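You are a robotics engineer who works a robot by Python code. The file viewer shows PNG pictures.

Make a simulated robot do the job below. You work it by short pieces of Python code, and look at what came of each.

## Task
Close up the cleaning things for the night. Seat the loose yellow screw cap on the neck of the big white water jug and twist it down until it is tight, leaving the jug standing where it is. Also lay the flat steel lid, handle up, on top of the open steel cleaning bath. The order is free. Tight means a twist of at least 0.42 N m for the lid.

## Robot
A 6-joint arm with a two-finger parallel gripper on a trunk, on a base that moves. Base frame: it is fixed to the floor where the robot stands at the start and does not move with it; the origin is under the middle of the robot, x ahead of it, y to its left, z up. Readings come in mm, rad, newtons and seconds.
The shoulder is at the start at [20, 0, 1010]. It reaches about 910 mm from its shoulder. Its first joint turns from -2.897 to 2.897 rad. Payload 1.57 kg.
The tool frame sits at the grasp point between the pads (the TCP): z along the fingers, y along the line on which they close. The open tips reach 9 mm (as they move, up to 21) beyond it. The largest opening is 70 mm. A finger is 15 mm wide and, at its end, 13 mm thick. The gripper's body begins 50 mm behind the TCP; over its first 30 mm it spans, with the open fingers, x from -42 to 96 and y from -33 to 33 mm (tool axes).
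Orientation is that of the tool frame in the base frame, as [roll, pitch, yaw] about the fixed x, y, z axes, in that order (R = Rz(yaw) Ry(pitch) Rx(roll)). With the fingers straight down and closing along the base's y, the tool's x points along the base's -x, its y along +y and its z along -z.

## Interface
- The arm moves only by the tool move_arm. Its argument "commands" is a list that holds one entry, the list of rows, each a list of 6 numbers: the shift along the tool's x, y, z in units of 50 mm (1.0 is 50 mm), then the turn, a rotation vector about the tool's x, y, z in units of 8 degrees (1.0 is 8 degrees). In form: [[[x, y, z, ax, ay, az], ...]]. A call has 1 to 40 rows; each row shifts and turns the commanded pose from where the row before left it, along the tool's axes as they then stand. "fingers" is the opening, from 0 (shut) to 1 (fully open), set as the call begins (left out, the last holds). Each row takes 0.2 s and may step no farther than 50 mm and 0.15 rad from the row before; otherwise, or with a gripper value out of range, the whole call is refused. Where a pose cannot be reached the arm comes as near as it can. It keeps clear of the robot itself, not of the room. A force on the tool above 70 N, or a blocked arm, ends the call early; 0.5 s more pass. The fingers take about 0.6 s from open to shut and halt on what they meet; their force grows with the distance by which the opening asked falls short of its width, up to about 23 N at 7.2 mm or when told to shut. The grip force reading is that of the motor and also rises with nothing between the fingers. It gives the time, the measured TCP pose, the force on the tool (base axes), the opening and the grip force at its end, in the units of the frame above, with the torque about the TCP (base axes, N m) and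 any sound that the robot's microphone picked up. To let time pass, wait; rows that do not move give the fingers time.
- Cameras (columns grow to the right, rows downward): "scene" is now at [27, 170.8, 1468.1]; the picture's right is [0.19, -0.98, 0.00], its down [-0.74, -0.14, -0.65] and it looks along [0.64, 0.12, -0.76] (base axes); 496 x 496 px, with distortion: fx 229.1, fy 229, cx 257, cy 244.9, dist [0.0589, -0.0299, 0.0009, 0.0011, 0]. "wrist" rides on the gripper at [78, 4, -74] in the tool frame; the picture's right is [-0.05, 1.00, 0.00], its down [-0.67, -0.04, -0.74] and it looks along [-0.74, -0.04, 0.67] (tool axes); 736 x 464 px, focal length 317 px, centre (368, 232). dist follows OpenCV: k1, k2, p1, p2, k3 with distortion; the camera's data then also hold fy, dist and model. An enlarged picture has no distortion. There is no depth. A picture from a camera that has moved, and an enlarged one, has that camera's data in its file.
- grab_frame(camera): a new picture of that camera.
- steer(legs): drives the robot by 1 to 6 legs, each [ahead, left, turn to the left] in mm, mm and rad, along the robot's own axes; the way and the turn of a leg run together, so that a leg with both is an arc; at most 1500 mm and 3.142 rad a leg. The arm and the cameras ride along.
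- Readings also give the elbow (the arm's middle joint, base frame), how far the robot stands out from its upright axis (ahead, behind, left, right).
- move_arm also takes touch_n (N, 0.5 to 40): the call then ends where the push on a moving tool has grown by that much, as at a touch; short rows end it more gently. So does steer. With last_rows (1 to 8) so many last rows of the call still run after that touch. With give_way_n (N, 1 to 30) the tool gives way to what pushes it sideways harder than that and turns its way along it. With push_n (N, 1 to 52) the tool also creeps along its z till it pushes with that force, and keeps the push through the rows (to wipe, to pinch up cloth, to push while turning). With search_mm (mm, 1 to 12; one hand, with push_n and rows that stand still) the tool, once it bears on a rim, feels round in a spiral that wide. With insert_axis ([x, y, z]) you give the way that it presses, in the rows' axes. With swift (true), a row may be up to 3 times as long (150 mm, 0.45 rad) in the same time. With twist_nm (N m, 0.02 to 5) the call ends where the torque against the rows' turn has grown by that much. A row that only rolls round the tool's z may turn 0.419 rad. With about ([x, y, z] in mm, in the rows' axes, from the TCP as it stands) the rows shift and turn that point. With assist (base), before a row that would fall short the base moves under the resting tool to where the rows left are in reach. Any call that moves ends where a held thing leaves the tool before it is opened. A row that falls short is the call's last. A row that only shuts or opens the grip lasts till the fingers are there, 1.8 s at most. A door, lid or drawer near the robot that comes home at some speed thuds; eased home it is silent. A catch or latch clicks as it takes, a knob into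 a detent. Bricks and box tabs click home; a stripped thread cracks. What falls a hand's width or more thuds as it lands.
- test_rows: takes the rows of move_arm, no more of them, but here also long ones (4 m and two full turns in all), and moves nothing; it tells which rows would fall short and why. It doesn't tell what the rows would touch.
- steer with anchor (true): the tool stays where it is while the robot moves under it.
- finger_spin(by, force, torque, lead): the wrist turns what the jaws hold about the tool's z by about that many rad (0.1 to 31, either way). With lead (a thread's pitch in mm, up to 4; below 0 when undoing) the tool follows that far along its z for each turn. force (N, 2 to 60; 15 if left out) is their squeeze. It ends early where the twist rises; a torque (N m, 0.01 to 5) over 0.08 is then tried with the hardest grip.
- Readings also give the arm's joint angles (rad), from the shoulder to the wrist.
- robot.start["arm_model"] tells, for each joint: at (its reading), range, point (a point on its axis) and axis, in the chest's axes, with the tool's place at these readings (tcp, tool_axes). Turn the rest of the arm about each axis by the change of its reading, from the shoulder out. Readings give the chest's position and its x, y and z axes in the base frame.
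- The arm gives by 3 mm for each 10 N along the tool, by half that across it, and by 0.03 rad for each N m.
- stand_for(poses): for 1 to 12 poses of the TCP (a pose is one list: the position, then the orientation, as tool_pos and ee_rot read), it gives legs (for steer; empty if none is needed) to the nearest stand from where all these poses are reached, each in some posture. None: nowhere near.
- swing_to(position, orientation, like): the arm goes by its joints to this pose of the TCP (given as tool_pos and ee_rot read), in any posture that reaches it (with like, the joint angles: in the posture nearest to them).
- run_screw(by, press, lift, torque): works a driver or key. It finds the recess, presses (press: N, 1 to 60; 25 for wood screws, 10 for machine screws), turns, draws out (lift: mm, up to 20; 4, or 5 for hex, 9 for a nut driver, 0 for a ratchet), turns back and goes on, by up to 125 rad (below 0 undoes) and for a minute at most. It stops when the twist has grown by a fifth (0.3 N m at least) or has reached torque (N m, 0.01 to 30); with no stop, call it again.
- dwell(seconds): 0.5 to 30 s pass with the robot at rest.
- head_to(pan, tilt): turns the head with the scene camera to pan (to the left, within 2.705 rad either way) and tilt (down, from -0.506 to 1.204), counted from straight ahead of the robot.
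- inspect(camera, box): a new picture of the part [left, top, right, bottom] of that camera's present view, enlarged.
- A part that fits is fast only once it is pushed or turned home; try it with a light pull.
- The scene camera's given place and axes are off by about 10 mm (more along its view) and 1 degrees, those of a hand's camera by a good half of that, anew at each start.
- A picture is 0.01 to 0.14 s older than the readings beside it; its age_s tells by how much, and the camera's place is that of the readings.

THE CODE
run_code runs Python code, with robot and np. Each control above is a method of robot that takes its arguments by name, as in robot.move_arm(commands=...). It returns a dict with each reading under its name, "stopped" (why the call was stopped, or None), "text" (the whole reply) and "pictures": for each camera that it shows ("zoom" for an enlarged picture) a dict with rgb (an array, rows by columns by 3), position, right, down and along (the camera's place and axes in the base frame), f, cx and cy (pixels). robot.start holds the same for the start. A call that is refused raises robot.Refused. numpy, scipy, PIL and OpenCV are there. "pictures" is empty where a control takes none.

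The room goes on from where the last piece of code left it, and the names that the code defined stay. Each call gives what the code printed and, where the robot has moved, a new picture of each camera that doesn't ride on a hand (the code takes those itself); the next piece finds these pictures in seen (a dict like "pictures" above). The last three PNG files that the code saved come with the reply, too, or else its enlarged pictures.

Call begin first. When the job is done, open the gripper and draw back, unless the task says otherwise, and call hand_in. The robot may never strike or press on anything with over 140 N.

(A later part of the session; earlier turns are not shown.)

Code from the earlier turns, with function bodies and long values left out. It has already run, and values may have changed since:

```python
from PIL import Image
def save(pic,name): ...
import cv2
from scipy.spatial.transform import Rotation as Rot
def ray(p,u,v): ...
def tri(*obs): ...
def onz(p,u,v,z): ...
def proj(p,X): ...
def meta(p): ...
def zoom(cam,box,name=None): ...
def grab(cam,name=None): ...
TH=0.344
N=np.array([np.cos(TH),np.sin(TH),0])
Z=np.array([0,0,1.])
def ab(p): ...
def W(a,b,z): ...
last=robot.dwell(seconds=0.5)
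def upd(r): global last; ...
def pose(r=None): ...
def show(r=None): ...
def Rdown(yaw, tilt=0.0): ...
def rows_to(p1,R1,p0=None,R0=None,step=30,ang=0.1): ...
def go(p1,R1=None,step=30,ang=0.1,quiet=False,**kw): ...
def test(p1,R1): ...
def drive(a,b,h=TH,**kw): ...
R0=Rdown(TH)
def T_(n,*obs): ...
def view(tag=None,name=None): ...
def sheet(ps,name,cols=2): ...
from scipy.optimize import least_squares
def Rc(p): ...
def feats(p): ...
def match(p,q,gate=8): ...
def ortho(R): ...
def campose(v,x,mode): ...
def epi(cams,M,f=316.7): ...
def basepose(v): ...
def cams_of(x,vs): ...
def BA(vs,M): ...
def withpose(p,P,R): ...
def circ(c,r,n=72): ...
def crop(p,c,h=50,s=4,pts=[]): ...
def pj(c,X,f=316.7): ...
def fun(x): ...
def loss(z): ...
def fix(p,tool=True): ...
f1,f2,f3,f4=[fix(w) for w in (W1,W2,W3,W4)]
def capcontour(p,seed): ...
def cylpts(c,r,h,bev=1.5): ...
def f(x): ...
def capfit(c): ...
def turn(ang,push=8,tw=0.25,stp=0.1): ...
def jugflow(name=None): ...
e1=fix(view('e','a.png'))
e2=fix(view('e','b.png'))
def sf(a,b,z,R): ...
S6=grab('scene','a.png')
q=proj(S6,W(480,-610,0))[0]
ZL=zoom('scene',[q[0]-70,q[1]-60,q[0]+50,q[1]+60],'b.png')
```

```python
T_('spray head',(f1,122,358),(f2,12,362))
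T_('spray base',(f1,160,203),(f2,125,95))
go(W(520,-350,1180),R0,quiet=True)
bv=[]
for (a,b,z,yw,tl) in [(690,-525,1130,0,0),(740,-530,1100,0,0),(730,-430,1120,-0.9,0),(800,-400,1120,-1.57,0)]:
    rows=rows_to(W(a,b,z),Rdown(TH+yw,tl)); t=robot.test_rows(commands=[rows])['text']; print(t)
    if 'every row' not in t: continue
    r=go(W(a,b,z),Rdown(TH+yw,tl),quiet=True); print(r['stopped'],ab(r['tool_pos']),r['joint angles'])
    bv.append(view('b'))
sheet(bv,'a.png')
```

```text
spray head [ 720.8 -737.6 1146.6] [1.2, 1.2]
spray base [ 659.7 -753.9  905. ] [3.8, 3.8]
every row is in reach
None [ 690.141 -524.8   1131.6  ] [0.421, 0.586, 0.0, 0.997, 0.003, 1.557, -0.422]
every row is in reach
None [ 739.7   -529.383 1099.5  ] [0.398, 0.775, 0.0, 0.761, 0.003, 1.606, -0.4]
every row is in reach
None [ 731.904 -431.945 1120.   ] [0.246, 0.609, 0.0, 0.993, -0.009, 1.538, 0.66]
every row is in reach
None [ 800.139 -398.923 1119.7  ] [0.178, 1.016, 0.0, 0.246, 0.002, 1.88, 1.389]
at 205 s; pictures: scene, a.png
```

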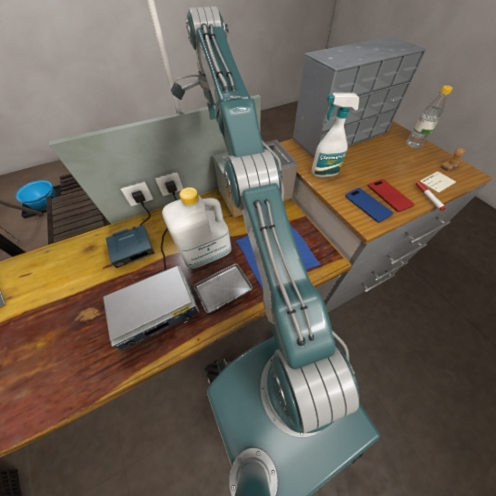

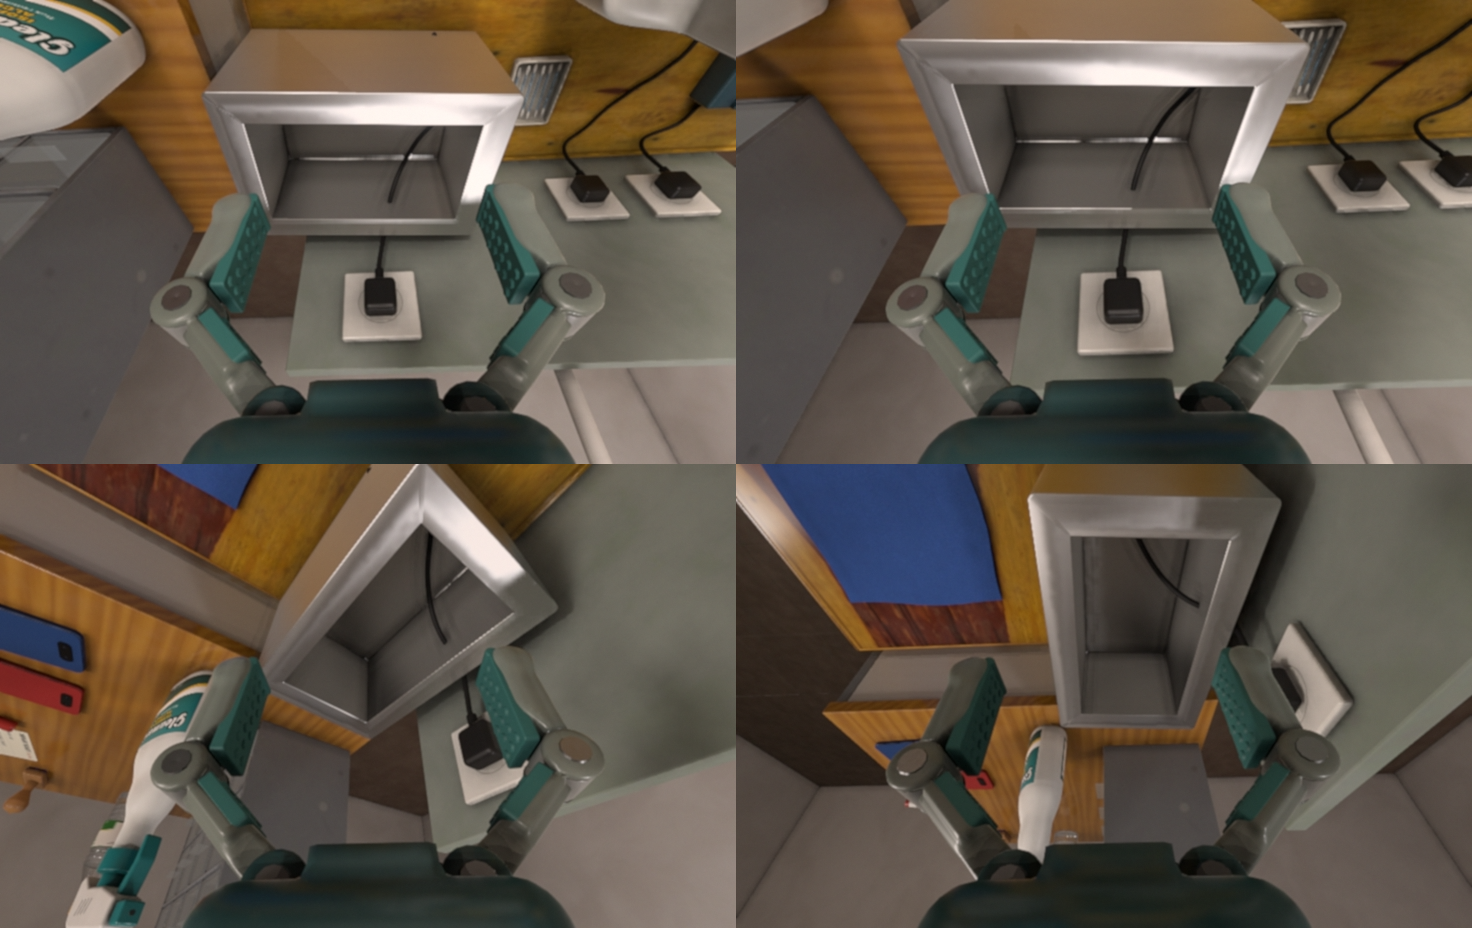

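```python
b0,b1,b2,b3=[fix(p) for p in bv]
oNL=T_('oNL',(b0,523,95),(b1,573,43),(b3,292,32))
oNR=T_('oNR',(b0,204,94),(b1,163,41),(b3,325,262))
oFL=T_('oFL',(b0,468,235),(b2,558,143),(b3,545,37))
oFR=T_('oFR',(b2,369,274),(b3,458,263))
iNL=T_('iNL',(b0,483,126),(b1,521,87),(b2,424,59),(b3,335,72))
iNR=T_('iNR',(b0,243,124),(b1,216,84),(b2,284,215),(b3,346,249))
iFL=T_('iFL',(b0,456,219),(b2,514,149),(b3,497,76))
iFR=T_('iFR',(b0,272,218),(b2,367,257),(b3,441,251))
for n,(A,B,C,D_) in dict(outer=(oNL,oNR,oFL,oFR),inner=(iNL,iNR,iFL,iFR)).items():
    c=(A+B+C+D_)/4; L=ab((A+C-B-D_)/2); S=ab((C+D_-A-B)/2)
    print(n,ab(c),np.linalg.norm(L),np.linalg.norm(S),np.degrees(np.arctan2(-L[0],L[1])),np.degrees(np.arctan2(S[1],S[0])))
T_('socket plate',(b0,421,340),(b1,436,352),(b3,617,245))
T_('plug',(b0,380,310),(b1,387,317))
T_('board top corner',(b0,287,374),(b2,437,383))
go(W(600,-350,1180),R0,ang=0.14)
```

```text
oNL [ 746.  -393.8  937.8] [0.6, 1.3, 0.8]
oNR [ 730.3 -662.3  939. ] [0.2, 1.0, 0.9]
oFL [ 927.4 -405.5  936. ] [1.3, 1.6, 0.9]
oFR [ 911.7 -683.6  932.7] [0.2, 0.2]
iNL [ 773.4 -421.   939.6] [1.6, 2.3, 1.6, 0.8]
iNR [ 760.6 -640.9  934.5] [0.7, 0.5, 1.4, 1.1]
iFL [ 895.8 -429.2  940.3] [2.3, 1.1, 1.8]
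iFR [ 882.6 -647.7  937.3] [0.7, 0.5, 1.1]
outer [ 828.835 -536.304  936.392] 273.7964566086918 182.20870834862518 -3.287403642773147 -5.203798214005979
inner [ 828.085 -534.684  937.919] 219.63097861807213 122.46023385637662 -3.3928205936854137 -3.5256235191085974
socket plate [ 948.1 -480.8 1065.2] [1.1, 1.9, 2.9]
plug [ 902.3 -522.8 1051.3] [0.2, 0.2]
board top corner [ 956.7 -622.4 1090.2] [2.0, 2.0]
t 207.7 stop None | pos [680.9, -128.4, 1178.3] ab [ 597.7 -350.5 1178.3] rot [3.135, 0.0, -2.799] F [-0.3, -0.7, 0.5] Tq [-0.04, -0.04, 0.02] gap 70.1 grip 0.0 
   q [0.15, 0.154, 0.0, 1.497, 0.005, 1.491, -0.148] base [218.5, -224.6, 0.345]
   err [2.  1.3 1.7] [-0.006 -0.002  0.001]
at 208 s; pictures: scene
```

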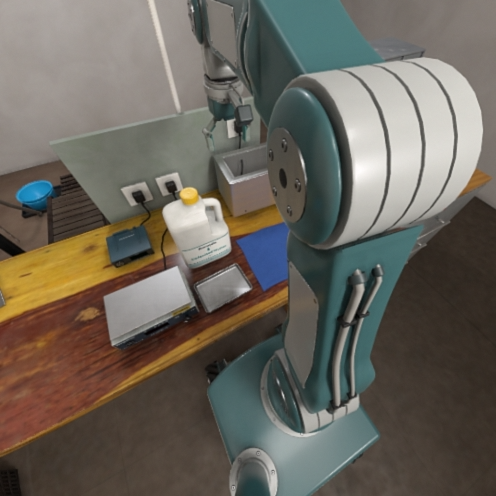

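```python
BATH=W(828.5,-535.5,937.5); BATHYAW=TH-np.radians(3.4)
go(W(520,-300,1180),R0,quiet=True)
drive(135,470)
robot.head_to(pan=0.0,tilt=0.8)
go(W(620,520,950),R0)
l0=fix(view('l','a.png'))
```

```text
t 212.9 stop None | pos [337.0, 607.7, 1181.1] ab [ 522.2  458.4 1181.1] rot [-3.135, -0.004, -2.787] F [-0.7, 0.6, -0.5] Tq [-0.06, -0.03, 0.01] gap 70.1 grip 0.0 
   q [0.054, -0.07, 0.0, 1.751, -0.002, 1.464, -0.049] base [-39.1, 484.7, 0.351]
   base ab [126.658 469.49    0.   ] [434.0, 376.0, 329.0, 322.0]
t 216.5 stop None | pos [409.0, 698.8, 948.5] ab [620.7 519.9 948.5] rot [3.14, 0.001, -2.799] F [-0.5, 0.6, -0.2] Tq [0.0, -0.01, 0.04] gap 70.1 grip 0.1 
   q [-0.093, 0.37, 0.0, 1.869, 0.003, 0.902, 0.105] base [-38.9, 484.3, 0.353]
   err [-0.7 -0.2  1.5] [-0.002  0.     0.001]
at 217 s; pictures: scene, a.png
```

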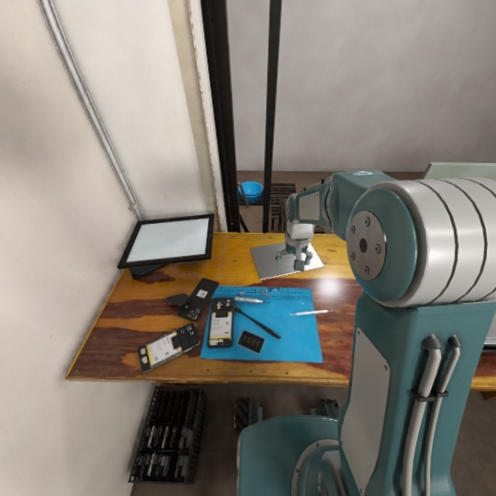

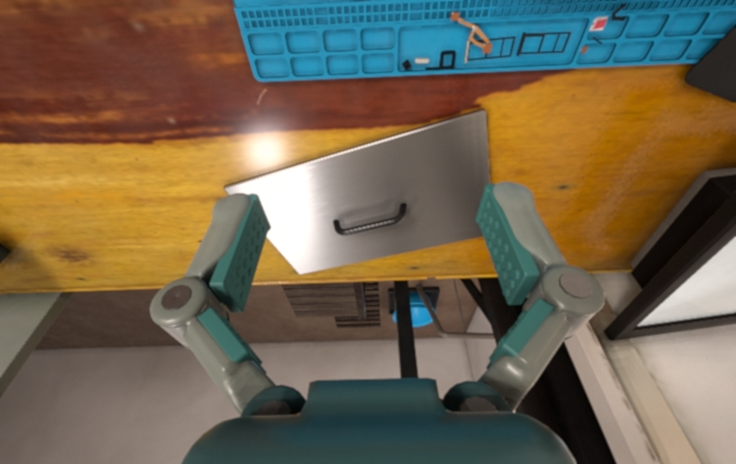

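```python
ZH0=zoom('wrist',[320,180,420,250],'b.png')
lv=[l0]
for (a,b,z,yw,tl) in [(720,510,920,0,0),(760,570,900,-1.0,0),(780,590,880,-1.33,0)]:
    rows=rows_to(W(a,b,z),Rdown(TH+yw,tl)); t=robot.test_rows(commands=[rows])['text']; print(t)
    if 'every row' not in t: continue
    r=go(W(a,b,z),Rdown(TH+yw,tl),quiet=True); print(r['stopped'],ab(r['tool_pos']),r['joint angles'])
    lv.append(fix(view('l')))
sheet(lv,'a.png')
```

```text
every row is in reach
None [719.27  511.276 921.2  ] [-0.058, 0.648, 0.0, 1.497, 0.003, 0.997, 0.07]
every row is in reach
None [761.114 569.368 900.5  ] [-0.148, 0.803, 0.0, 1.276, -0.003, 1.065, 1.166]
every row is in reach
None [780.332 590.101 879.6  ] [-0.175, 0.895, 0.0, 1.161, -0.002, 1.087, 1.522]
at 225 s; pictures: scene, b.png, a.png
```

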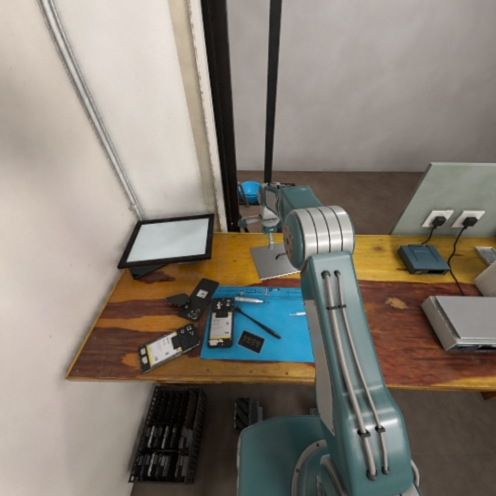

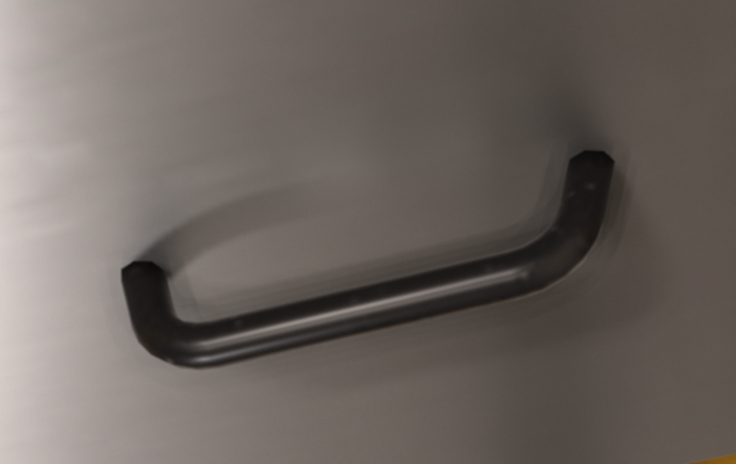

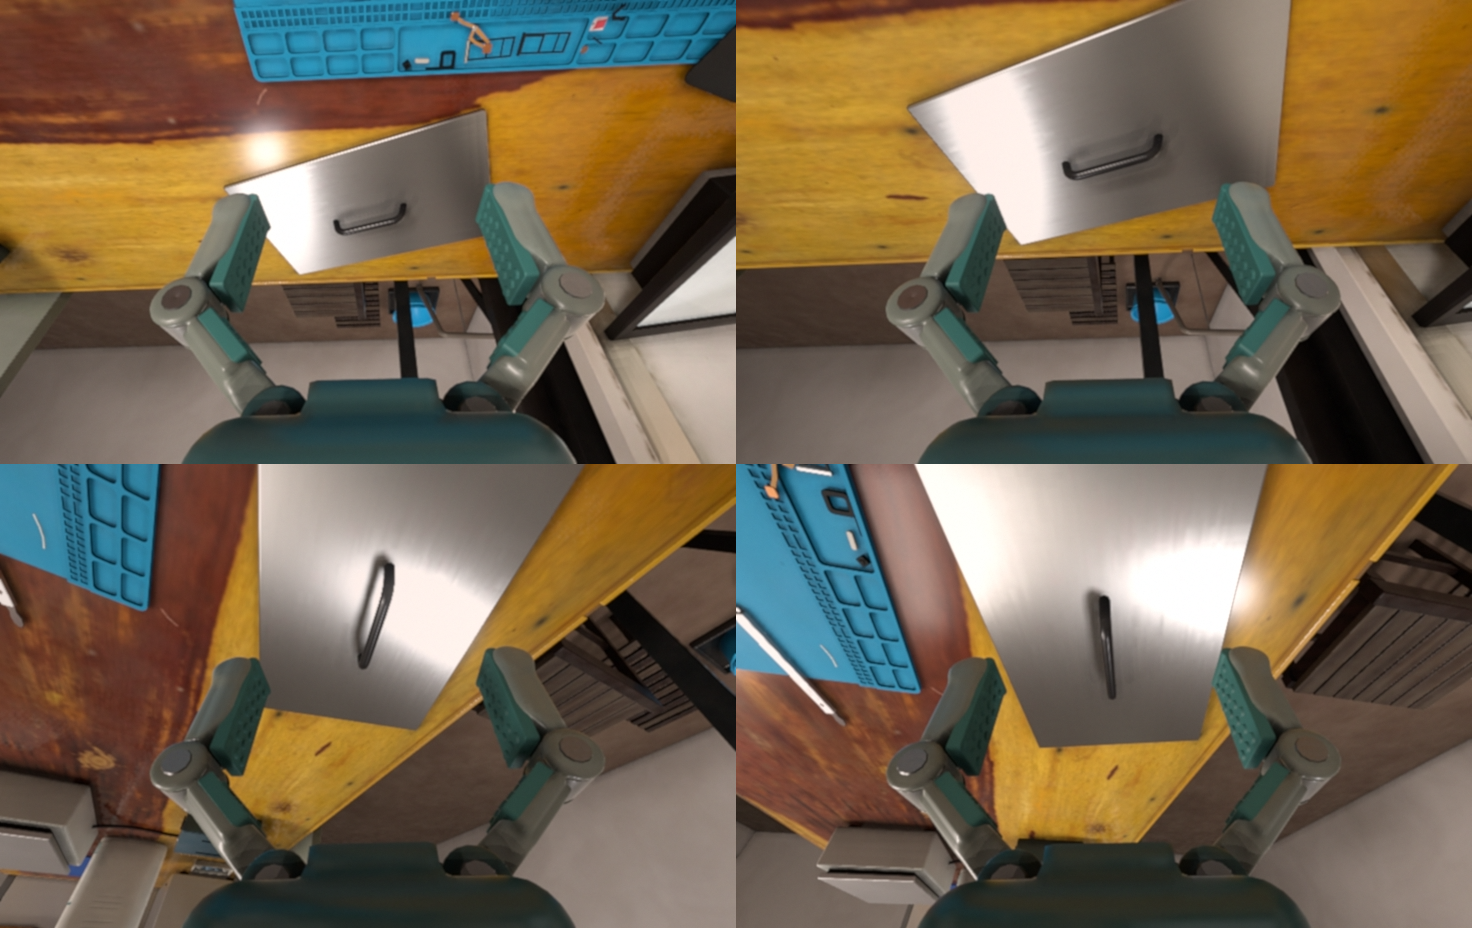

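```python
l0,l1,l2,l3=lv
cNR=T_('NR',(l0,225,188),(l1,172,107))
cFR=T_('FR',(l0,300,274),(l1,286,244),(l2,417,265),(l3,464,276))
cNR=T_('NR',(l0,225,188),(l1,172,107),(l3,303,283))
zl=(cFR[2]+cNR[2])/2
cNL=onz(l0,486,110,zl); cFL=onz(l1,538,187,zl); print(ab(cNL),ab(cFL))
pR=T_('post R foot',(l0,337,222),(l1,330,164))
pL=T_('post L foot',(l0,403,206),(l1,422,137),(l2,388,103),(l3,368,137))
LC=(cNR+cFR+cNL+cFL)/4; L=ab((cNL+cFL-cNR-cFR)/2); S=ab((cFL+cFR-cNL-cNR)/2)
print(ab(LC),ab((pR+pL)/2),np.linalg.norm(L),np.linalg.norm(S),np.degrees(np.arctan2(-L[0],L[1])),np.degrees(np.arctan2(S[1],S[0])))
sheet([crop(p,proj(p,LC+Z*15)[0],h=70,s=4) for p in lv],'a.png'); print([np.round(proj(p,LC+Z*15)[0]) for p in lv])
```

```text
NR [748.8 368.3 770.5] [0.0, 0.0]
FR [917.5 408.5 763.5] [0.6, 1.2, 0.7, 1.6]
NR [751.8 365.4 766. ] [0.6, 0.9, 0.4]
[682.279 617.587 764.726] [846.211 664.75  764.726]
post R foot [803.4 475.8 772.6] [0.2, 0.2]
post L foot [787.3 551.6 766.3] [1.6, 1.0, 0.8, 0.1]
[799.439 514.064 764.726] [795.358 513.713 769.433] 263.77355012055096 170.88614723093784 15.477061002212759 15.314809566347881
[array([371., 223.]), array([376., 163.]), array([375., 164.]), array([375., 196.])]
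at 225 s; pictures: a.png
```

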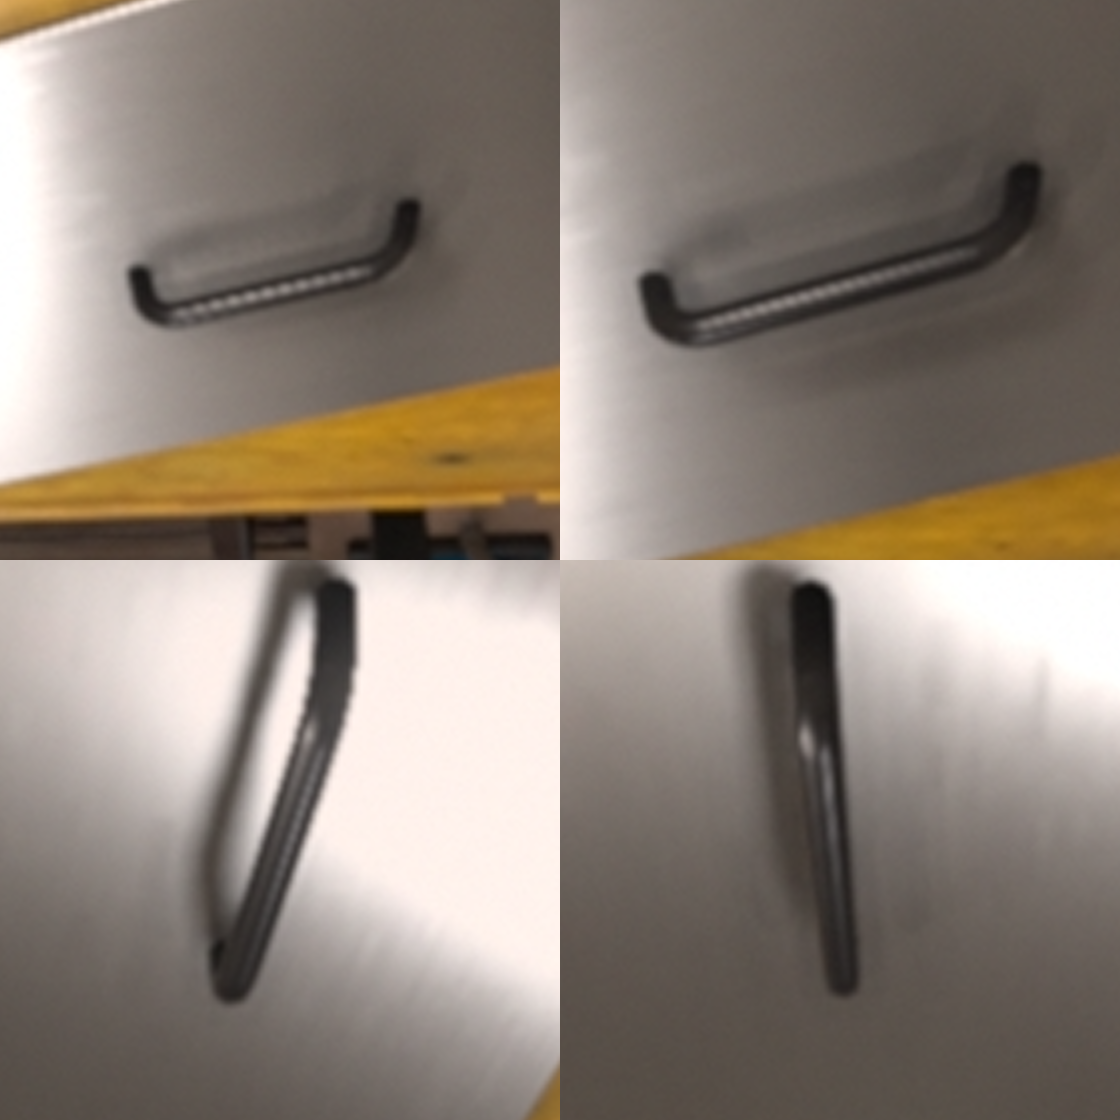

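```python
obs=[(l0,346,231.75),(l0,393.5,221),(l1,341,175.5),(l1,406,158.5),(l3,370.5,178.5),(l3,375.5,226),(l2,382.5,141.5),(l2,363.75,196.5)]
def f(x):
    c=W(x[0],514,x[1]); d=W(-np.sin(x[2]),np.cos(x[2]),0); out=[]
    for p,u_,v_ in obs:
        o,r_=ray(p,u_,v_); n=np.cross(r_,d); out.append((c-o)@n/np.linalg.norm(n))
    return out
s=least_squares(f,[799,785,0.27]); print(s.x,np.degrees(s.x[2]),s.fun)
BAR=W(s.x[0],514,s.x[1])
LIDYAW=TH+np.radians(15.4)
for tl in (0,0.2,0.3):
    Rg=Rot.from_euler('z',LIDYAW).as_matrix()@Rot.from_euler('y',-tl).as_matrix()@Rdown(-np.pi/2)
    test(BAR+Z*5,Rg)
```

```text
[798.    786.189   0.265] 15.197945506598394 [ 0.051 -0.079  0.328 -0.187  0.406 -0.253 -0.158 -0.097]
every row is in reach
every row is in reach
every row is in reach
at 225 s; pictures: scene
```

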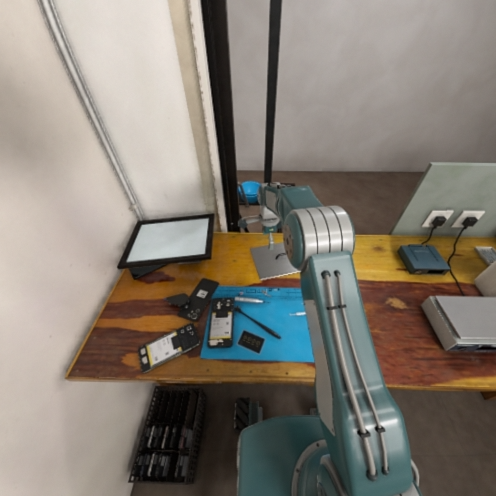

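```python
print('leg',ab(onz(ZL,277,265,0)),'wheel',[ab(onz(ZL,262,292,z)).round() for z in (0,50,100)],[ab(onz(ZL,283,315,z)).round() for z in (50,100)])
Rg=Rot.from_euler('z',TH+np.radians(15.3)).as_matrix()@Rdown(-np.pi/2)
go(BAR+Z*60,Rg,fingers=0.5)
go(BAR+Z*25,Rg,step=10)
p=view('lg','a.png'); show()
```

```text
leg [ 476.393 -581.806    0.   ] wheel [array([ 453., -539.,    0.]), array([ 442., -526.,   50.]), array([ 431., -513.,  100.])] [array([ 399., -535.,   50.]), array([ 390., -522.,  100.])]
t 226.5 stop None | pos [578.9, 753.6, 846.8] ab [799.1 514.2 846.8] rot [3.14, -0.006, 2.179] F [0.6, 0.1, -0.1] Tq [-0.01, -0.01, -0.02] gap 34.9 grip 0.0 
   q [-0.054, 0.962, 0.0, 1.131, 0.009, 1.047, 1.374] base [-39.0, 484.3, 0.353]
   err [-1.  -0.6 -0.6] [-0.006 -0.002  0.003]
t 227.8 stop None | pos [577.8, 751.1, 810.9] ab [797.3 512.2 810.9] rot [-3.137, 0.003, 2.185] F [0.6, -0.5, 0.0] Tq [0.02, 0.02, 0.0] gap 34.9 grip 0.1 
   q [-0.054, 1.011, 0.0, 1.145, -0.005, 0.986, 1.372] base [-39.0, 484.3, 0.353]
   err [0.1 1.9 0.3] [ 0.005 -0.002 -0.003]
t 228.8 stop None | pos [577.1, 752.2, 810.1] ab [797.  513.5 810.1] rot [-3.137, 0.003, 2.185] F [-0.3, -0.2, 0.4] Tq [0.03, -0.03, -0.03] gap 34.9 grip 0.0 
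   q [-0.056, 1.012, 0.0, 1.141, -0.005, 0.988, 1.372] base [-39.0, 484.3, 0.353]
at 229 s; pictures: scene, a.png
```

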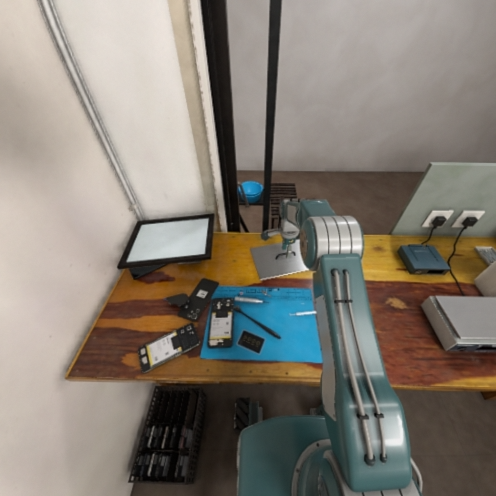

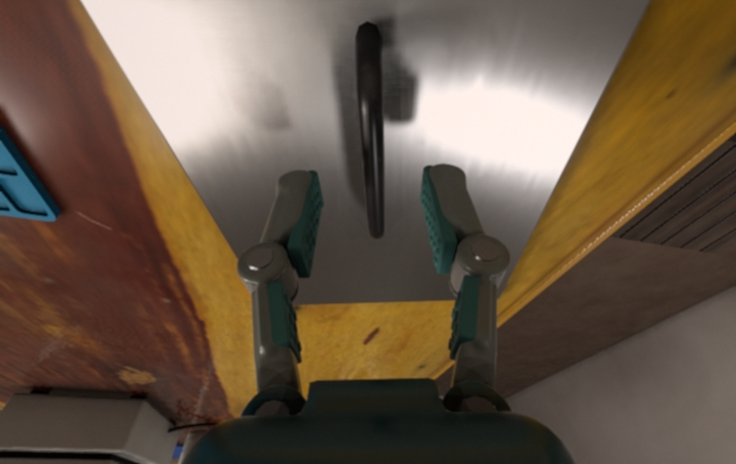

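```python
LIDYAW=TH+np.radians(15.3)
Rg=Rdown(LIDYAW-np.pi/2,0.3)
G=BAR-Rg[:,2]*6
go(G+Z*22,Rg)
r=go(G,Rg,step=4,touch_n=6)
p=view('lg'); show()
r=upd(robot.move_arm(commands=[[[0]*6]*5],fingers=0)); show(r)
p2=view('lg'); show(); sheet([p,p2],'a.png')
Pg,Rgm=pose()
```

```text
t 229.7 stop None | pos [577.3, 755.4, 814.6] ab [798.2 516.4 814.6] rot [3.132, 0.303, 2.174] F [-0.4, 0.9, 0.2] Tq [-0.04, -0.01, 0.0] gap 34.9 grip 0.0 
   q [-0.145, 0.995, 0.0, 1.196, -0.375, 0.942, 1.689] base [-39.0, 484.3, 0.351]
   err [-0.4 -0.9 -0.7] [-0.003  0.009  0.005]
t 231.3 stop None | pos [576.5, 752.3, 789.7] ab [796.4 513.8 789.7] rot [-3.139, 0.301, 2.188] F [0.5, 1.4, -0.1] Tq [-0.03, 0.01, -0.01] gap 34.9 grip 0.0 
   q [-0.143, 1.031, 0.0, 1.194, -0.382, 0.916, 1.693] base [-39.0, 484.3, 0.353]
   err [0.4 2.2 2.2] [ 0.002 -0.001 -0.005]
t 232.3 stop None | pos [576.5, 752.4, 790.1] ab [796.5 513.9 790.1] rot [-3.141, 0.301, 2.188] F [0.2, 0.1, 0.4] Tq [-0.04, 0.01, -0.01] gap 34.9 grip 0.0 
   q [-0.143, 1.031, 0.0, 1.194, -0.38, 0.916, 1.693] base [-39.0, 484.3, 0.353]
t 233.9 stop None | pos [575.9, 753.6, 791.9] ab [796.3 515.2 791.9] rot [-3.141, 0.296, 2.187] F [0.4, -0.4, 1.7] Tq [0.0, -0.06, 0.01] gap 7.8 grip 23.0 
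   q [-0.141, 1.03, 0.0, 1.194, -0.375, 0.916, 1.684] base [-39.0, 484.3, 0.353]
t 234.9 stop None | pos [575.9, 753.6, 791.9] ab [796.3 515.2 791.9] rot [-3.141, 0.296, 2.187] F [0.5, -0.1, 1.7] Tq [0.1, 0.07, 0.02] gap 7.8 grip 22.8 
   q [-0.141, 1.03, 0.0, 1.194, -0.375, 0.918, 1.686] base [-39.0, 484.3, 0.353]
at 235 s; pictures: scene, a.png
```

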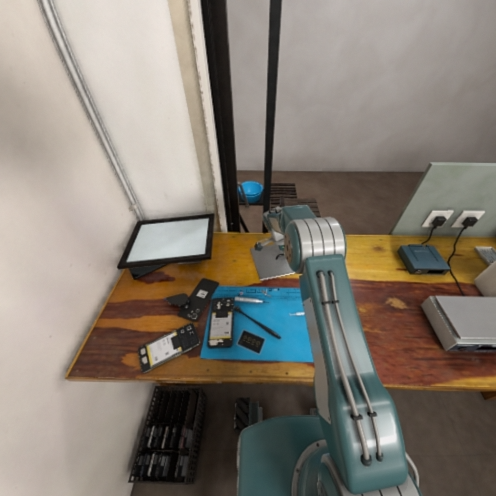

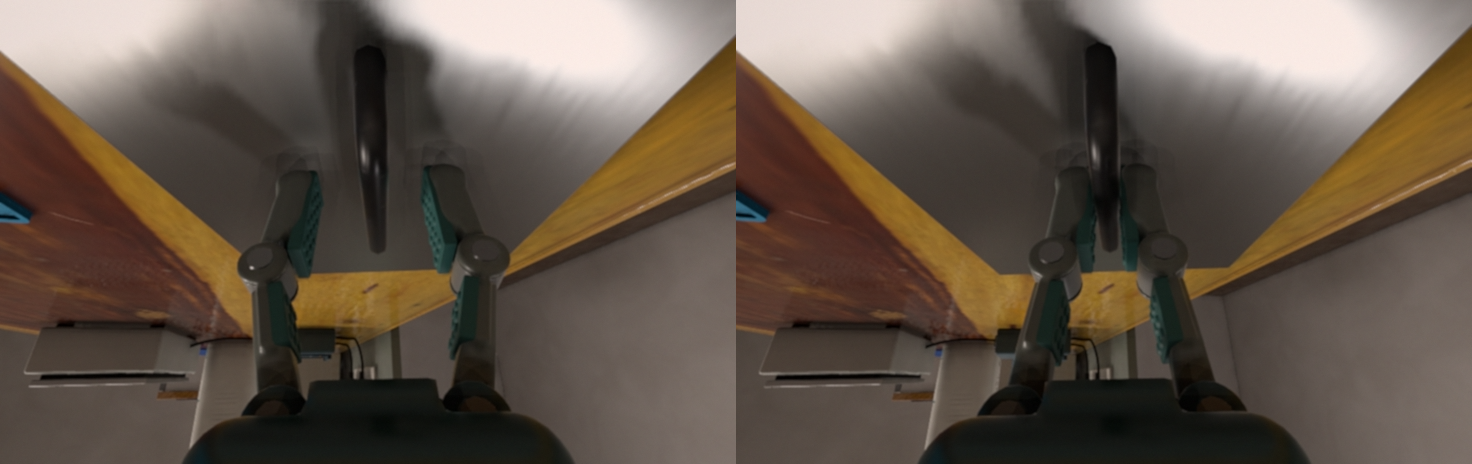

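```python
LG0=p2
go(Pg+Z*30,Rgm,step=5)
p3=view('lg'); show(); print(last.get('mean force'))
go(Pg+Z*120,Rgm,step=12)
p4=view('lg'); show(); sheet([p3,p4],'a.png')
sc=grab('scene'); q=proj(sc,pose()[0])[0]; zoom('scene',[q[0]-60,q[1]-60,q[0]+60,q[1]+60],'b.png');
```

```text
t 236.7 stop None | pos [577.1, 753.6, 822.0] ab [797.4 514.8 822. ] rot [-3.14, 0.299, 2.186] F [0.5, 0.0, -1.6] Tq [-0.04, 0.0, 0.0] gap 7.8 grip 22.9 
   q [-0.141, 0.981, 0.0, 1.197, -0.363, 0.96, 1.665] base [-39.0, 484.3, 0.353]
   err [-1.2  0.  -0.1] [0.003 0.001 0.001]
t 237.7 stop None | pos [576.4, 753.4, 821.6] ab [796.7 514.9 821.6] rot [-3.14, 0.299, 2.186] F [-0.6, 0.0, -2.1] Tq [0.01, 0.06, 0.0] gap 7.8 grip 23.4 
   q [-0.143, 0.981, 0.0, 1.196, -0.363, 0.96, 1.665] base [-39.0, 484.3, 0.353]
[-0.18, 0.18, -2.1]
t 239.8 stop None | pos [576.1, 754.0, 911.7] ab [796.6 515.5 911.7] rot [-3.14, 0.299, 2.186] F [-0.7, 0.6, -2.1] Tq [-0.02, 0.0, 0.01] gap 7.8 grip 23.0 
   q [-0.143, 0.857, 0.0, 1.162, -0.332, 1.11, 1.604] base [-39.0, 484.3, 0.353]
   err [-0.2 -0.4  0.2] [0.003 0.001 0.001]
t 240.8 stop None | pos [576.2, 753.8, 911.7] ab [796.7 515.3 911.7] rot [-3.14, 0.299, 2.186] F [0.0, 0.3, -2.1] Tq [-0.01, 0.01, -0.01] gap 7.8 grip 22.9 
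   q [-0.143, 0.857, 0.0, 1.162, -0.332, 1.108, 1.602] base [-39.0, 484.3, 0.353]
at 241 s; pictures: scene, a.png, b.png
```

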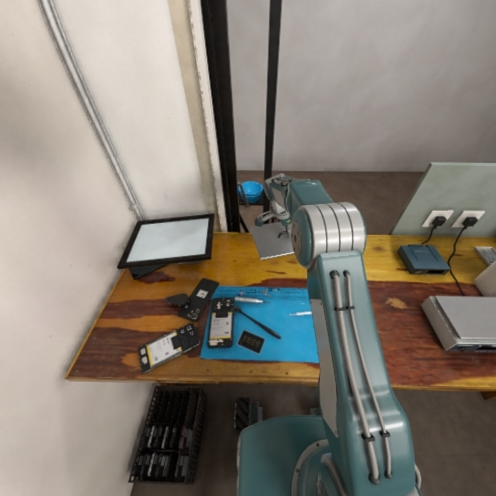

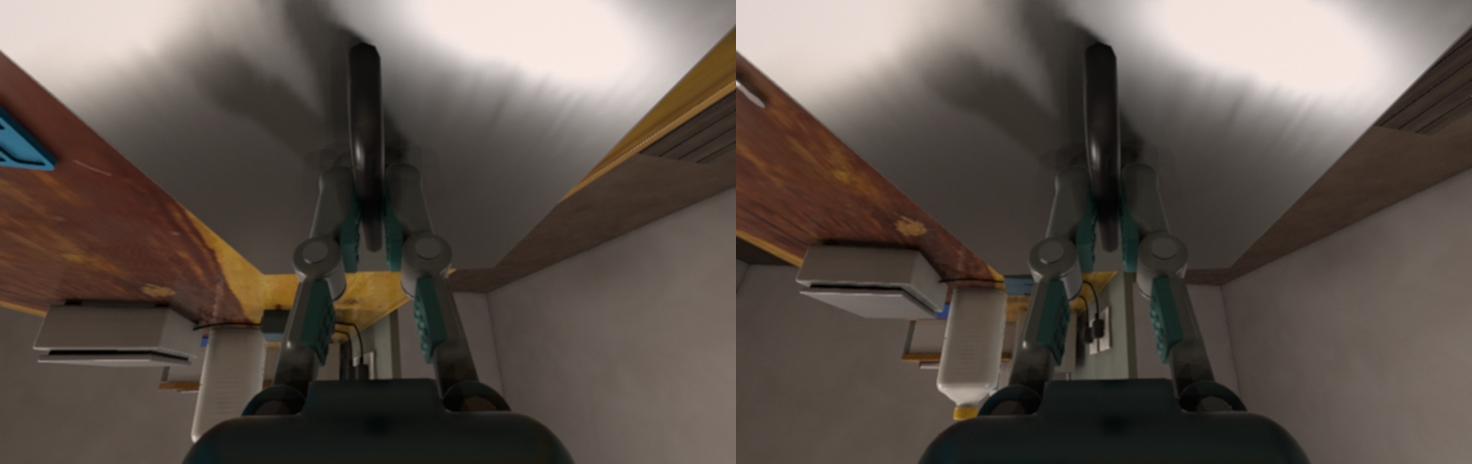

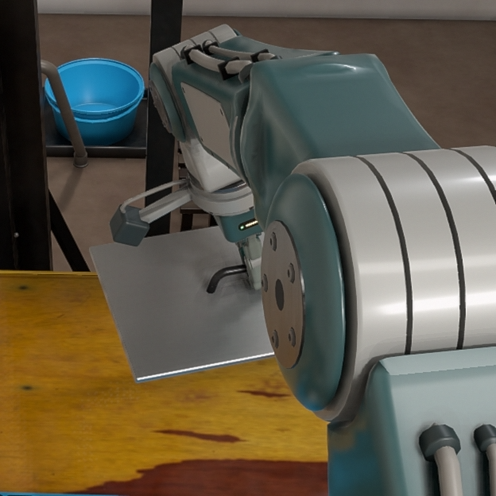

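```python
fl=fix(LG0)
A=onz(fl,263,274,765); B=onz(fl,493,267,765); print(ab(A),ab(B),np.linalg.norm(A-B),'before',ab(cNR),ab(cFR))
print('edge yaw',np.degrees(np.arctan2(*(ab(B-A)[[1,0]]))))
e=[onz(fl,0,51,765),onz(fl,735,26,765)]; print([ab(x) for x in e], np.degrees(np.arctan2(-ab(e[0]-A)[0],ab(e[0]-A)[1])), np.degrees(np.arctan2(-ab(e[1]-B)[0],ab(e[1]-B)[1])))
Rl=Rot.from_euler('z',LIDYAW).as_matrix()
lid_p=Rgm.T@(W(797.5,514,765)-Pg); lid_R=Rgm.T@Rl
print(lid_p)
def tool_for(c,yaw):
    R=Rot.from_euler('z',yaw).as_matrix()@lid_R.T
    return np.array(c)-R@lid_p,R
go(*tool_for(W(650,500,1000),TH+0.1),step=20,quiet=True)
go(*tool_for(W(510,470,1090),BATHYAW),step=20)
drive(120,-200)
drive(148,-274)
robot.head_to(pan=-0.5,tilt=0.75)
p=view('lg','a.png'); show()
```

```text
[749.989 361.649 765.   ] [916.977 405.917 765.   ] 172.7556142686281 before [751.786 365.407 765.971] [917.481 408.512 763.481]
edge yaw 14.847458189079967
[array([701.119, 535.366, 765.   ]), array([869.698, 577.939, 765.   ])] 15.712430708737648 15.367591808500453
[ 6.415  0.827 26.166]
t 245.5 stop None | pos [319.2, 616.1, 1115.9] ab [ 508.3  472.4 1115.9] rot [3.139, 0.301, 1.858] F [0.0, 0.5, -2.2] Tq [0.0, 0.01, -0.03] gap 7.8 grip 23.0 
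   q [-0.148, -0.068, 0.0, 1.95, -0.3, 1.335, 1.873] base [-39.1, 484.3, 0.353]
   err [ 1.2 -0.4  1. ] [0.004 0.004 0.002]
t 249.0 stop None | pos [545.5, -18.9, 1115.8] ab [ 507.2 -201.8 1115.8] rot [3.141, 0.298, 1.856] F [0.4, 0.2, -2.1] Tq [0.03, -0.01, 0.01] gap 7.8 grip 22.5 
   q [-0.154, -0.066, 0.0, 1.95, -0.3, 1.337, 1.878] base [188.2, -150.6, 0.358]
   base ab [ 126.383 -205.248    0.   ] [431.0, 373.0, 327.0, 314.0]
t 251.0 stop None | pos [596.1, -97.1, 1116.3] ab [ 528.4 -292.4 1116.3] rot [-3.141, 0.287, 1.841] F [0.1, -1.3, -2.1] Tq [0.07, 0.02, 0.01] gap 7.8 grip 22.9 
   q [-0.147, -0.068, 0.0, 1.95, -0.298, 1.335, 1.873] base [232.0, -207.7, 0.347]
   base ab [ 148.36  -273.775    0.   ] [430.0, 366.0, 330.0, 337.0]
t 253.3 stop None | pos [592.5, -87.9, 1117.4] ab [ 528.1 -282.6 1117.4] rot [3.141, 0.297, 1.841] F [0.6, 1.0, -2.9] Tq [0.0, 0.0, -0.04] gap 7.8 grip 22.8 
   q [-0.145, -0.068, 0.0, 1.951, -0.3, 1.335, 1.869] base [235.5, -209.6, 0.341]
at 253 s; pictures: scene, a.png
```

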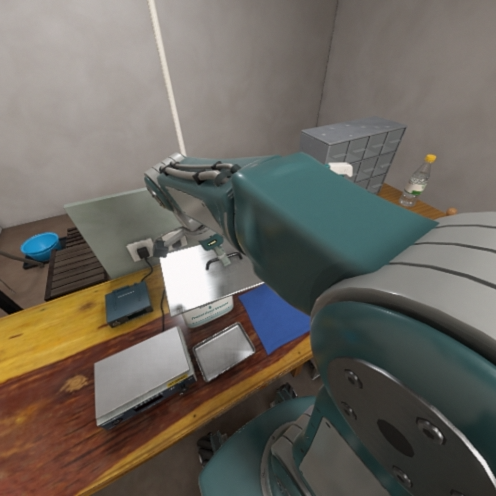

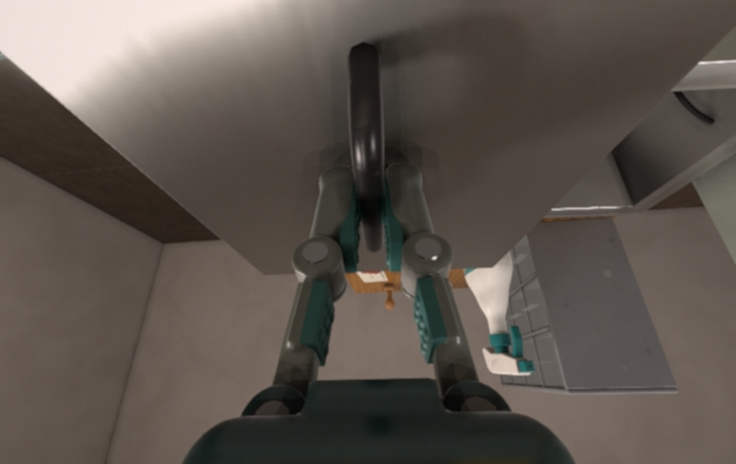

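```python
go(*tool_for(W(540,-525,1090),BATHYAW),step=20,quiet=True)
go(*tool_for(W(600,-528,985),BATHYAW),step=15)
test(*tool_for(BATH+Z*30,BATHYAW))
test(*tool_for(BATH+Z*30+N*10,BATHYAW))
p=view('lg'); fp=fix(p)
im=p['rgb'].copy()
def rect(c,yaw,L,S,n=30):
    R=Rot.from_euler('z',yaw).as_matrix(); t=np.linspace(-1,1,n)
    P=np.vstack([np.c_[t*S/2,t*0+L/2,t*0],np.c_[t*S/2,t*0-L/2,t*0],np.c_[t*0+S/2,t*L/2,t*0],np.c_[t*0-S/2,t*L/2,t*0]])
    return np.array(c)+P@R.T
def overlay(p,sets,name,s=2):
    im=cv2.resize(p['rgb'],None,fx=s,fy=s,interpolation=cv2.INTER_CUBIC)
    for X,col in sets:
        X=X[(X-p['position'])@p['along']>10]
        for q in proj(p,X): cv2.circle(im,(int(round((q[0]+.5)*s-.5)),int(round((q[1]+.5)*s-.5))),1,col,-1)
    Image.fromarray(im).save(name)
overlay(fp,[(rect(BATH,BATHYAW,272,182),(255,0,0)),(rect(BATH,BATHYAW,219.5,122.5),(0,255,0))],'a.png')
```

```text
t 259.1 stop None | pos [742.0, -295.0, 1012.9] ab [ 599.  -528.  1012.9] rot [-3.141, 0.295, 1.859] F [-0.6, -0.8, -2.2] Tq [-0.01, 0.01, 0.03] gap 7.8 grip 23.0 
   q [0.421, 0.304, 0.0, 1.798, -0.339, 0.962, 1.389] base [235.5, -209.5, 0.341]
   err [-0.3  1.5 -1. ] [-0.001 -0.     0.002]
every row is in reach
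every row is in reach
at 260 s; pictures: scene, a.png
```

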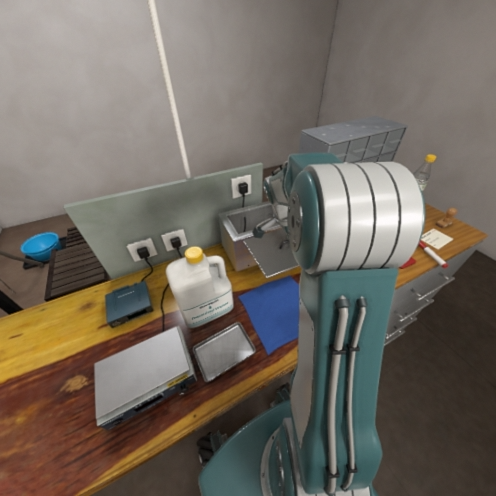

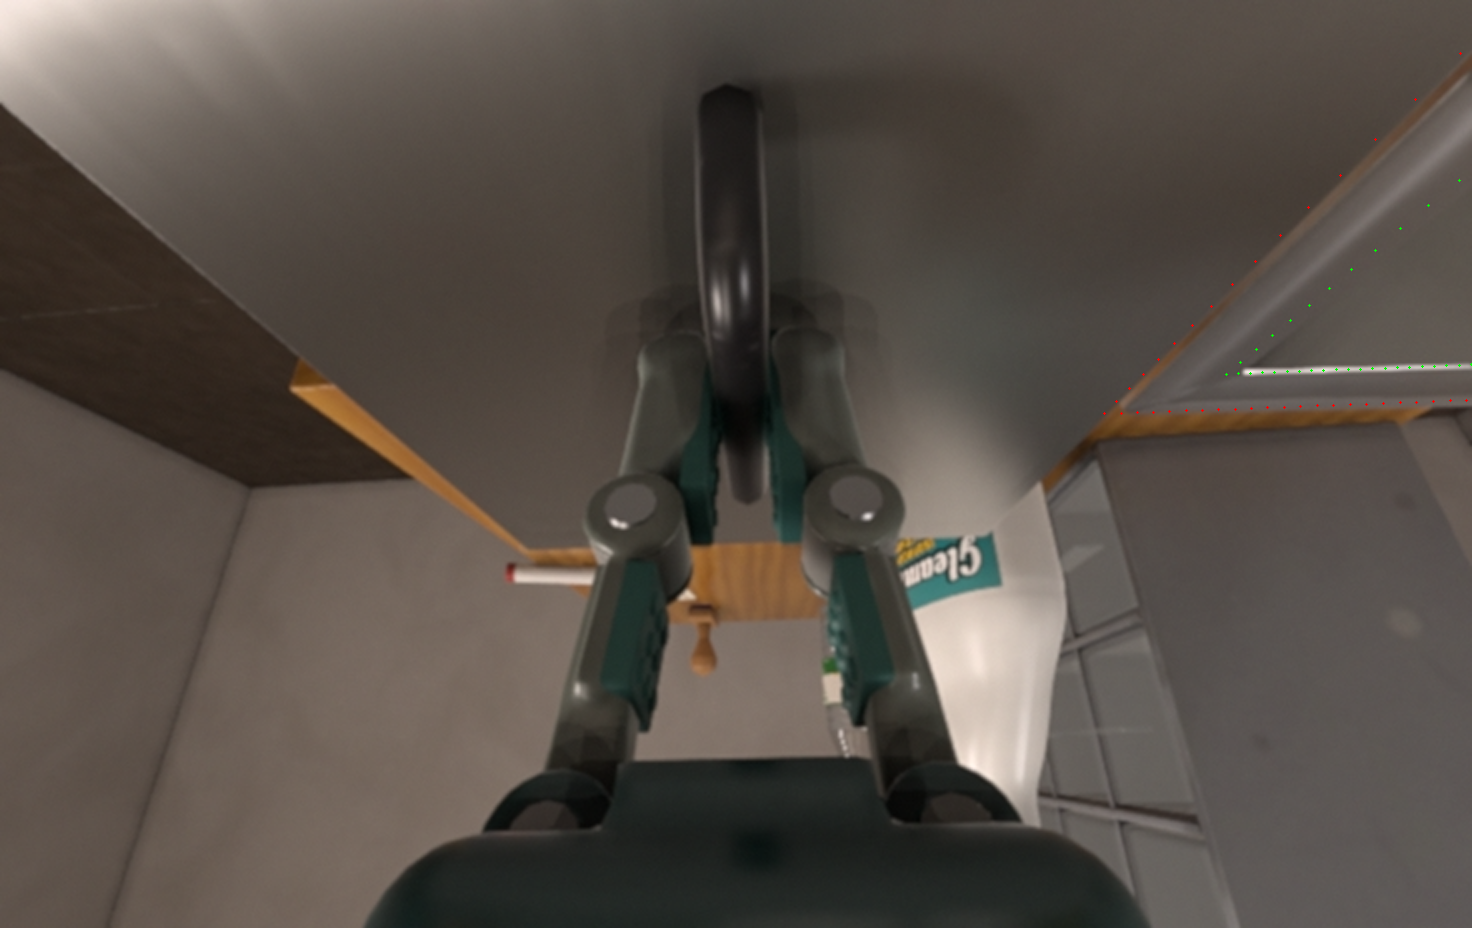

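```python
nv=[fp]
for (a,b,z) in [(640,-475,1060),(660,-520,1060)]:
    go(*tool_for(W(a,b,z),BATHYAW),step=15,quiet=True,touch_n=8); print(last['stopped'])
    nv.append(fix(view('n')))
for i,p in enumerate(nv[1:]):
    overlay(p,[(rect(BATH,BATHYAW,272,182),(255,0,0)),(rect(BATH,BATHYAW,219.5,122.5),(0,255,0))],'ab'[i]+'.png')
```

```text
None
None
at 269 s; pictures: scene, a.png, b.png
```

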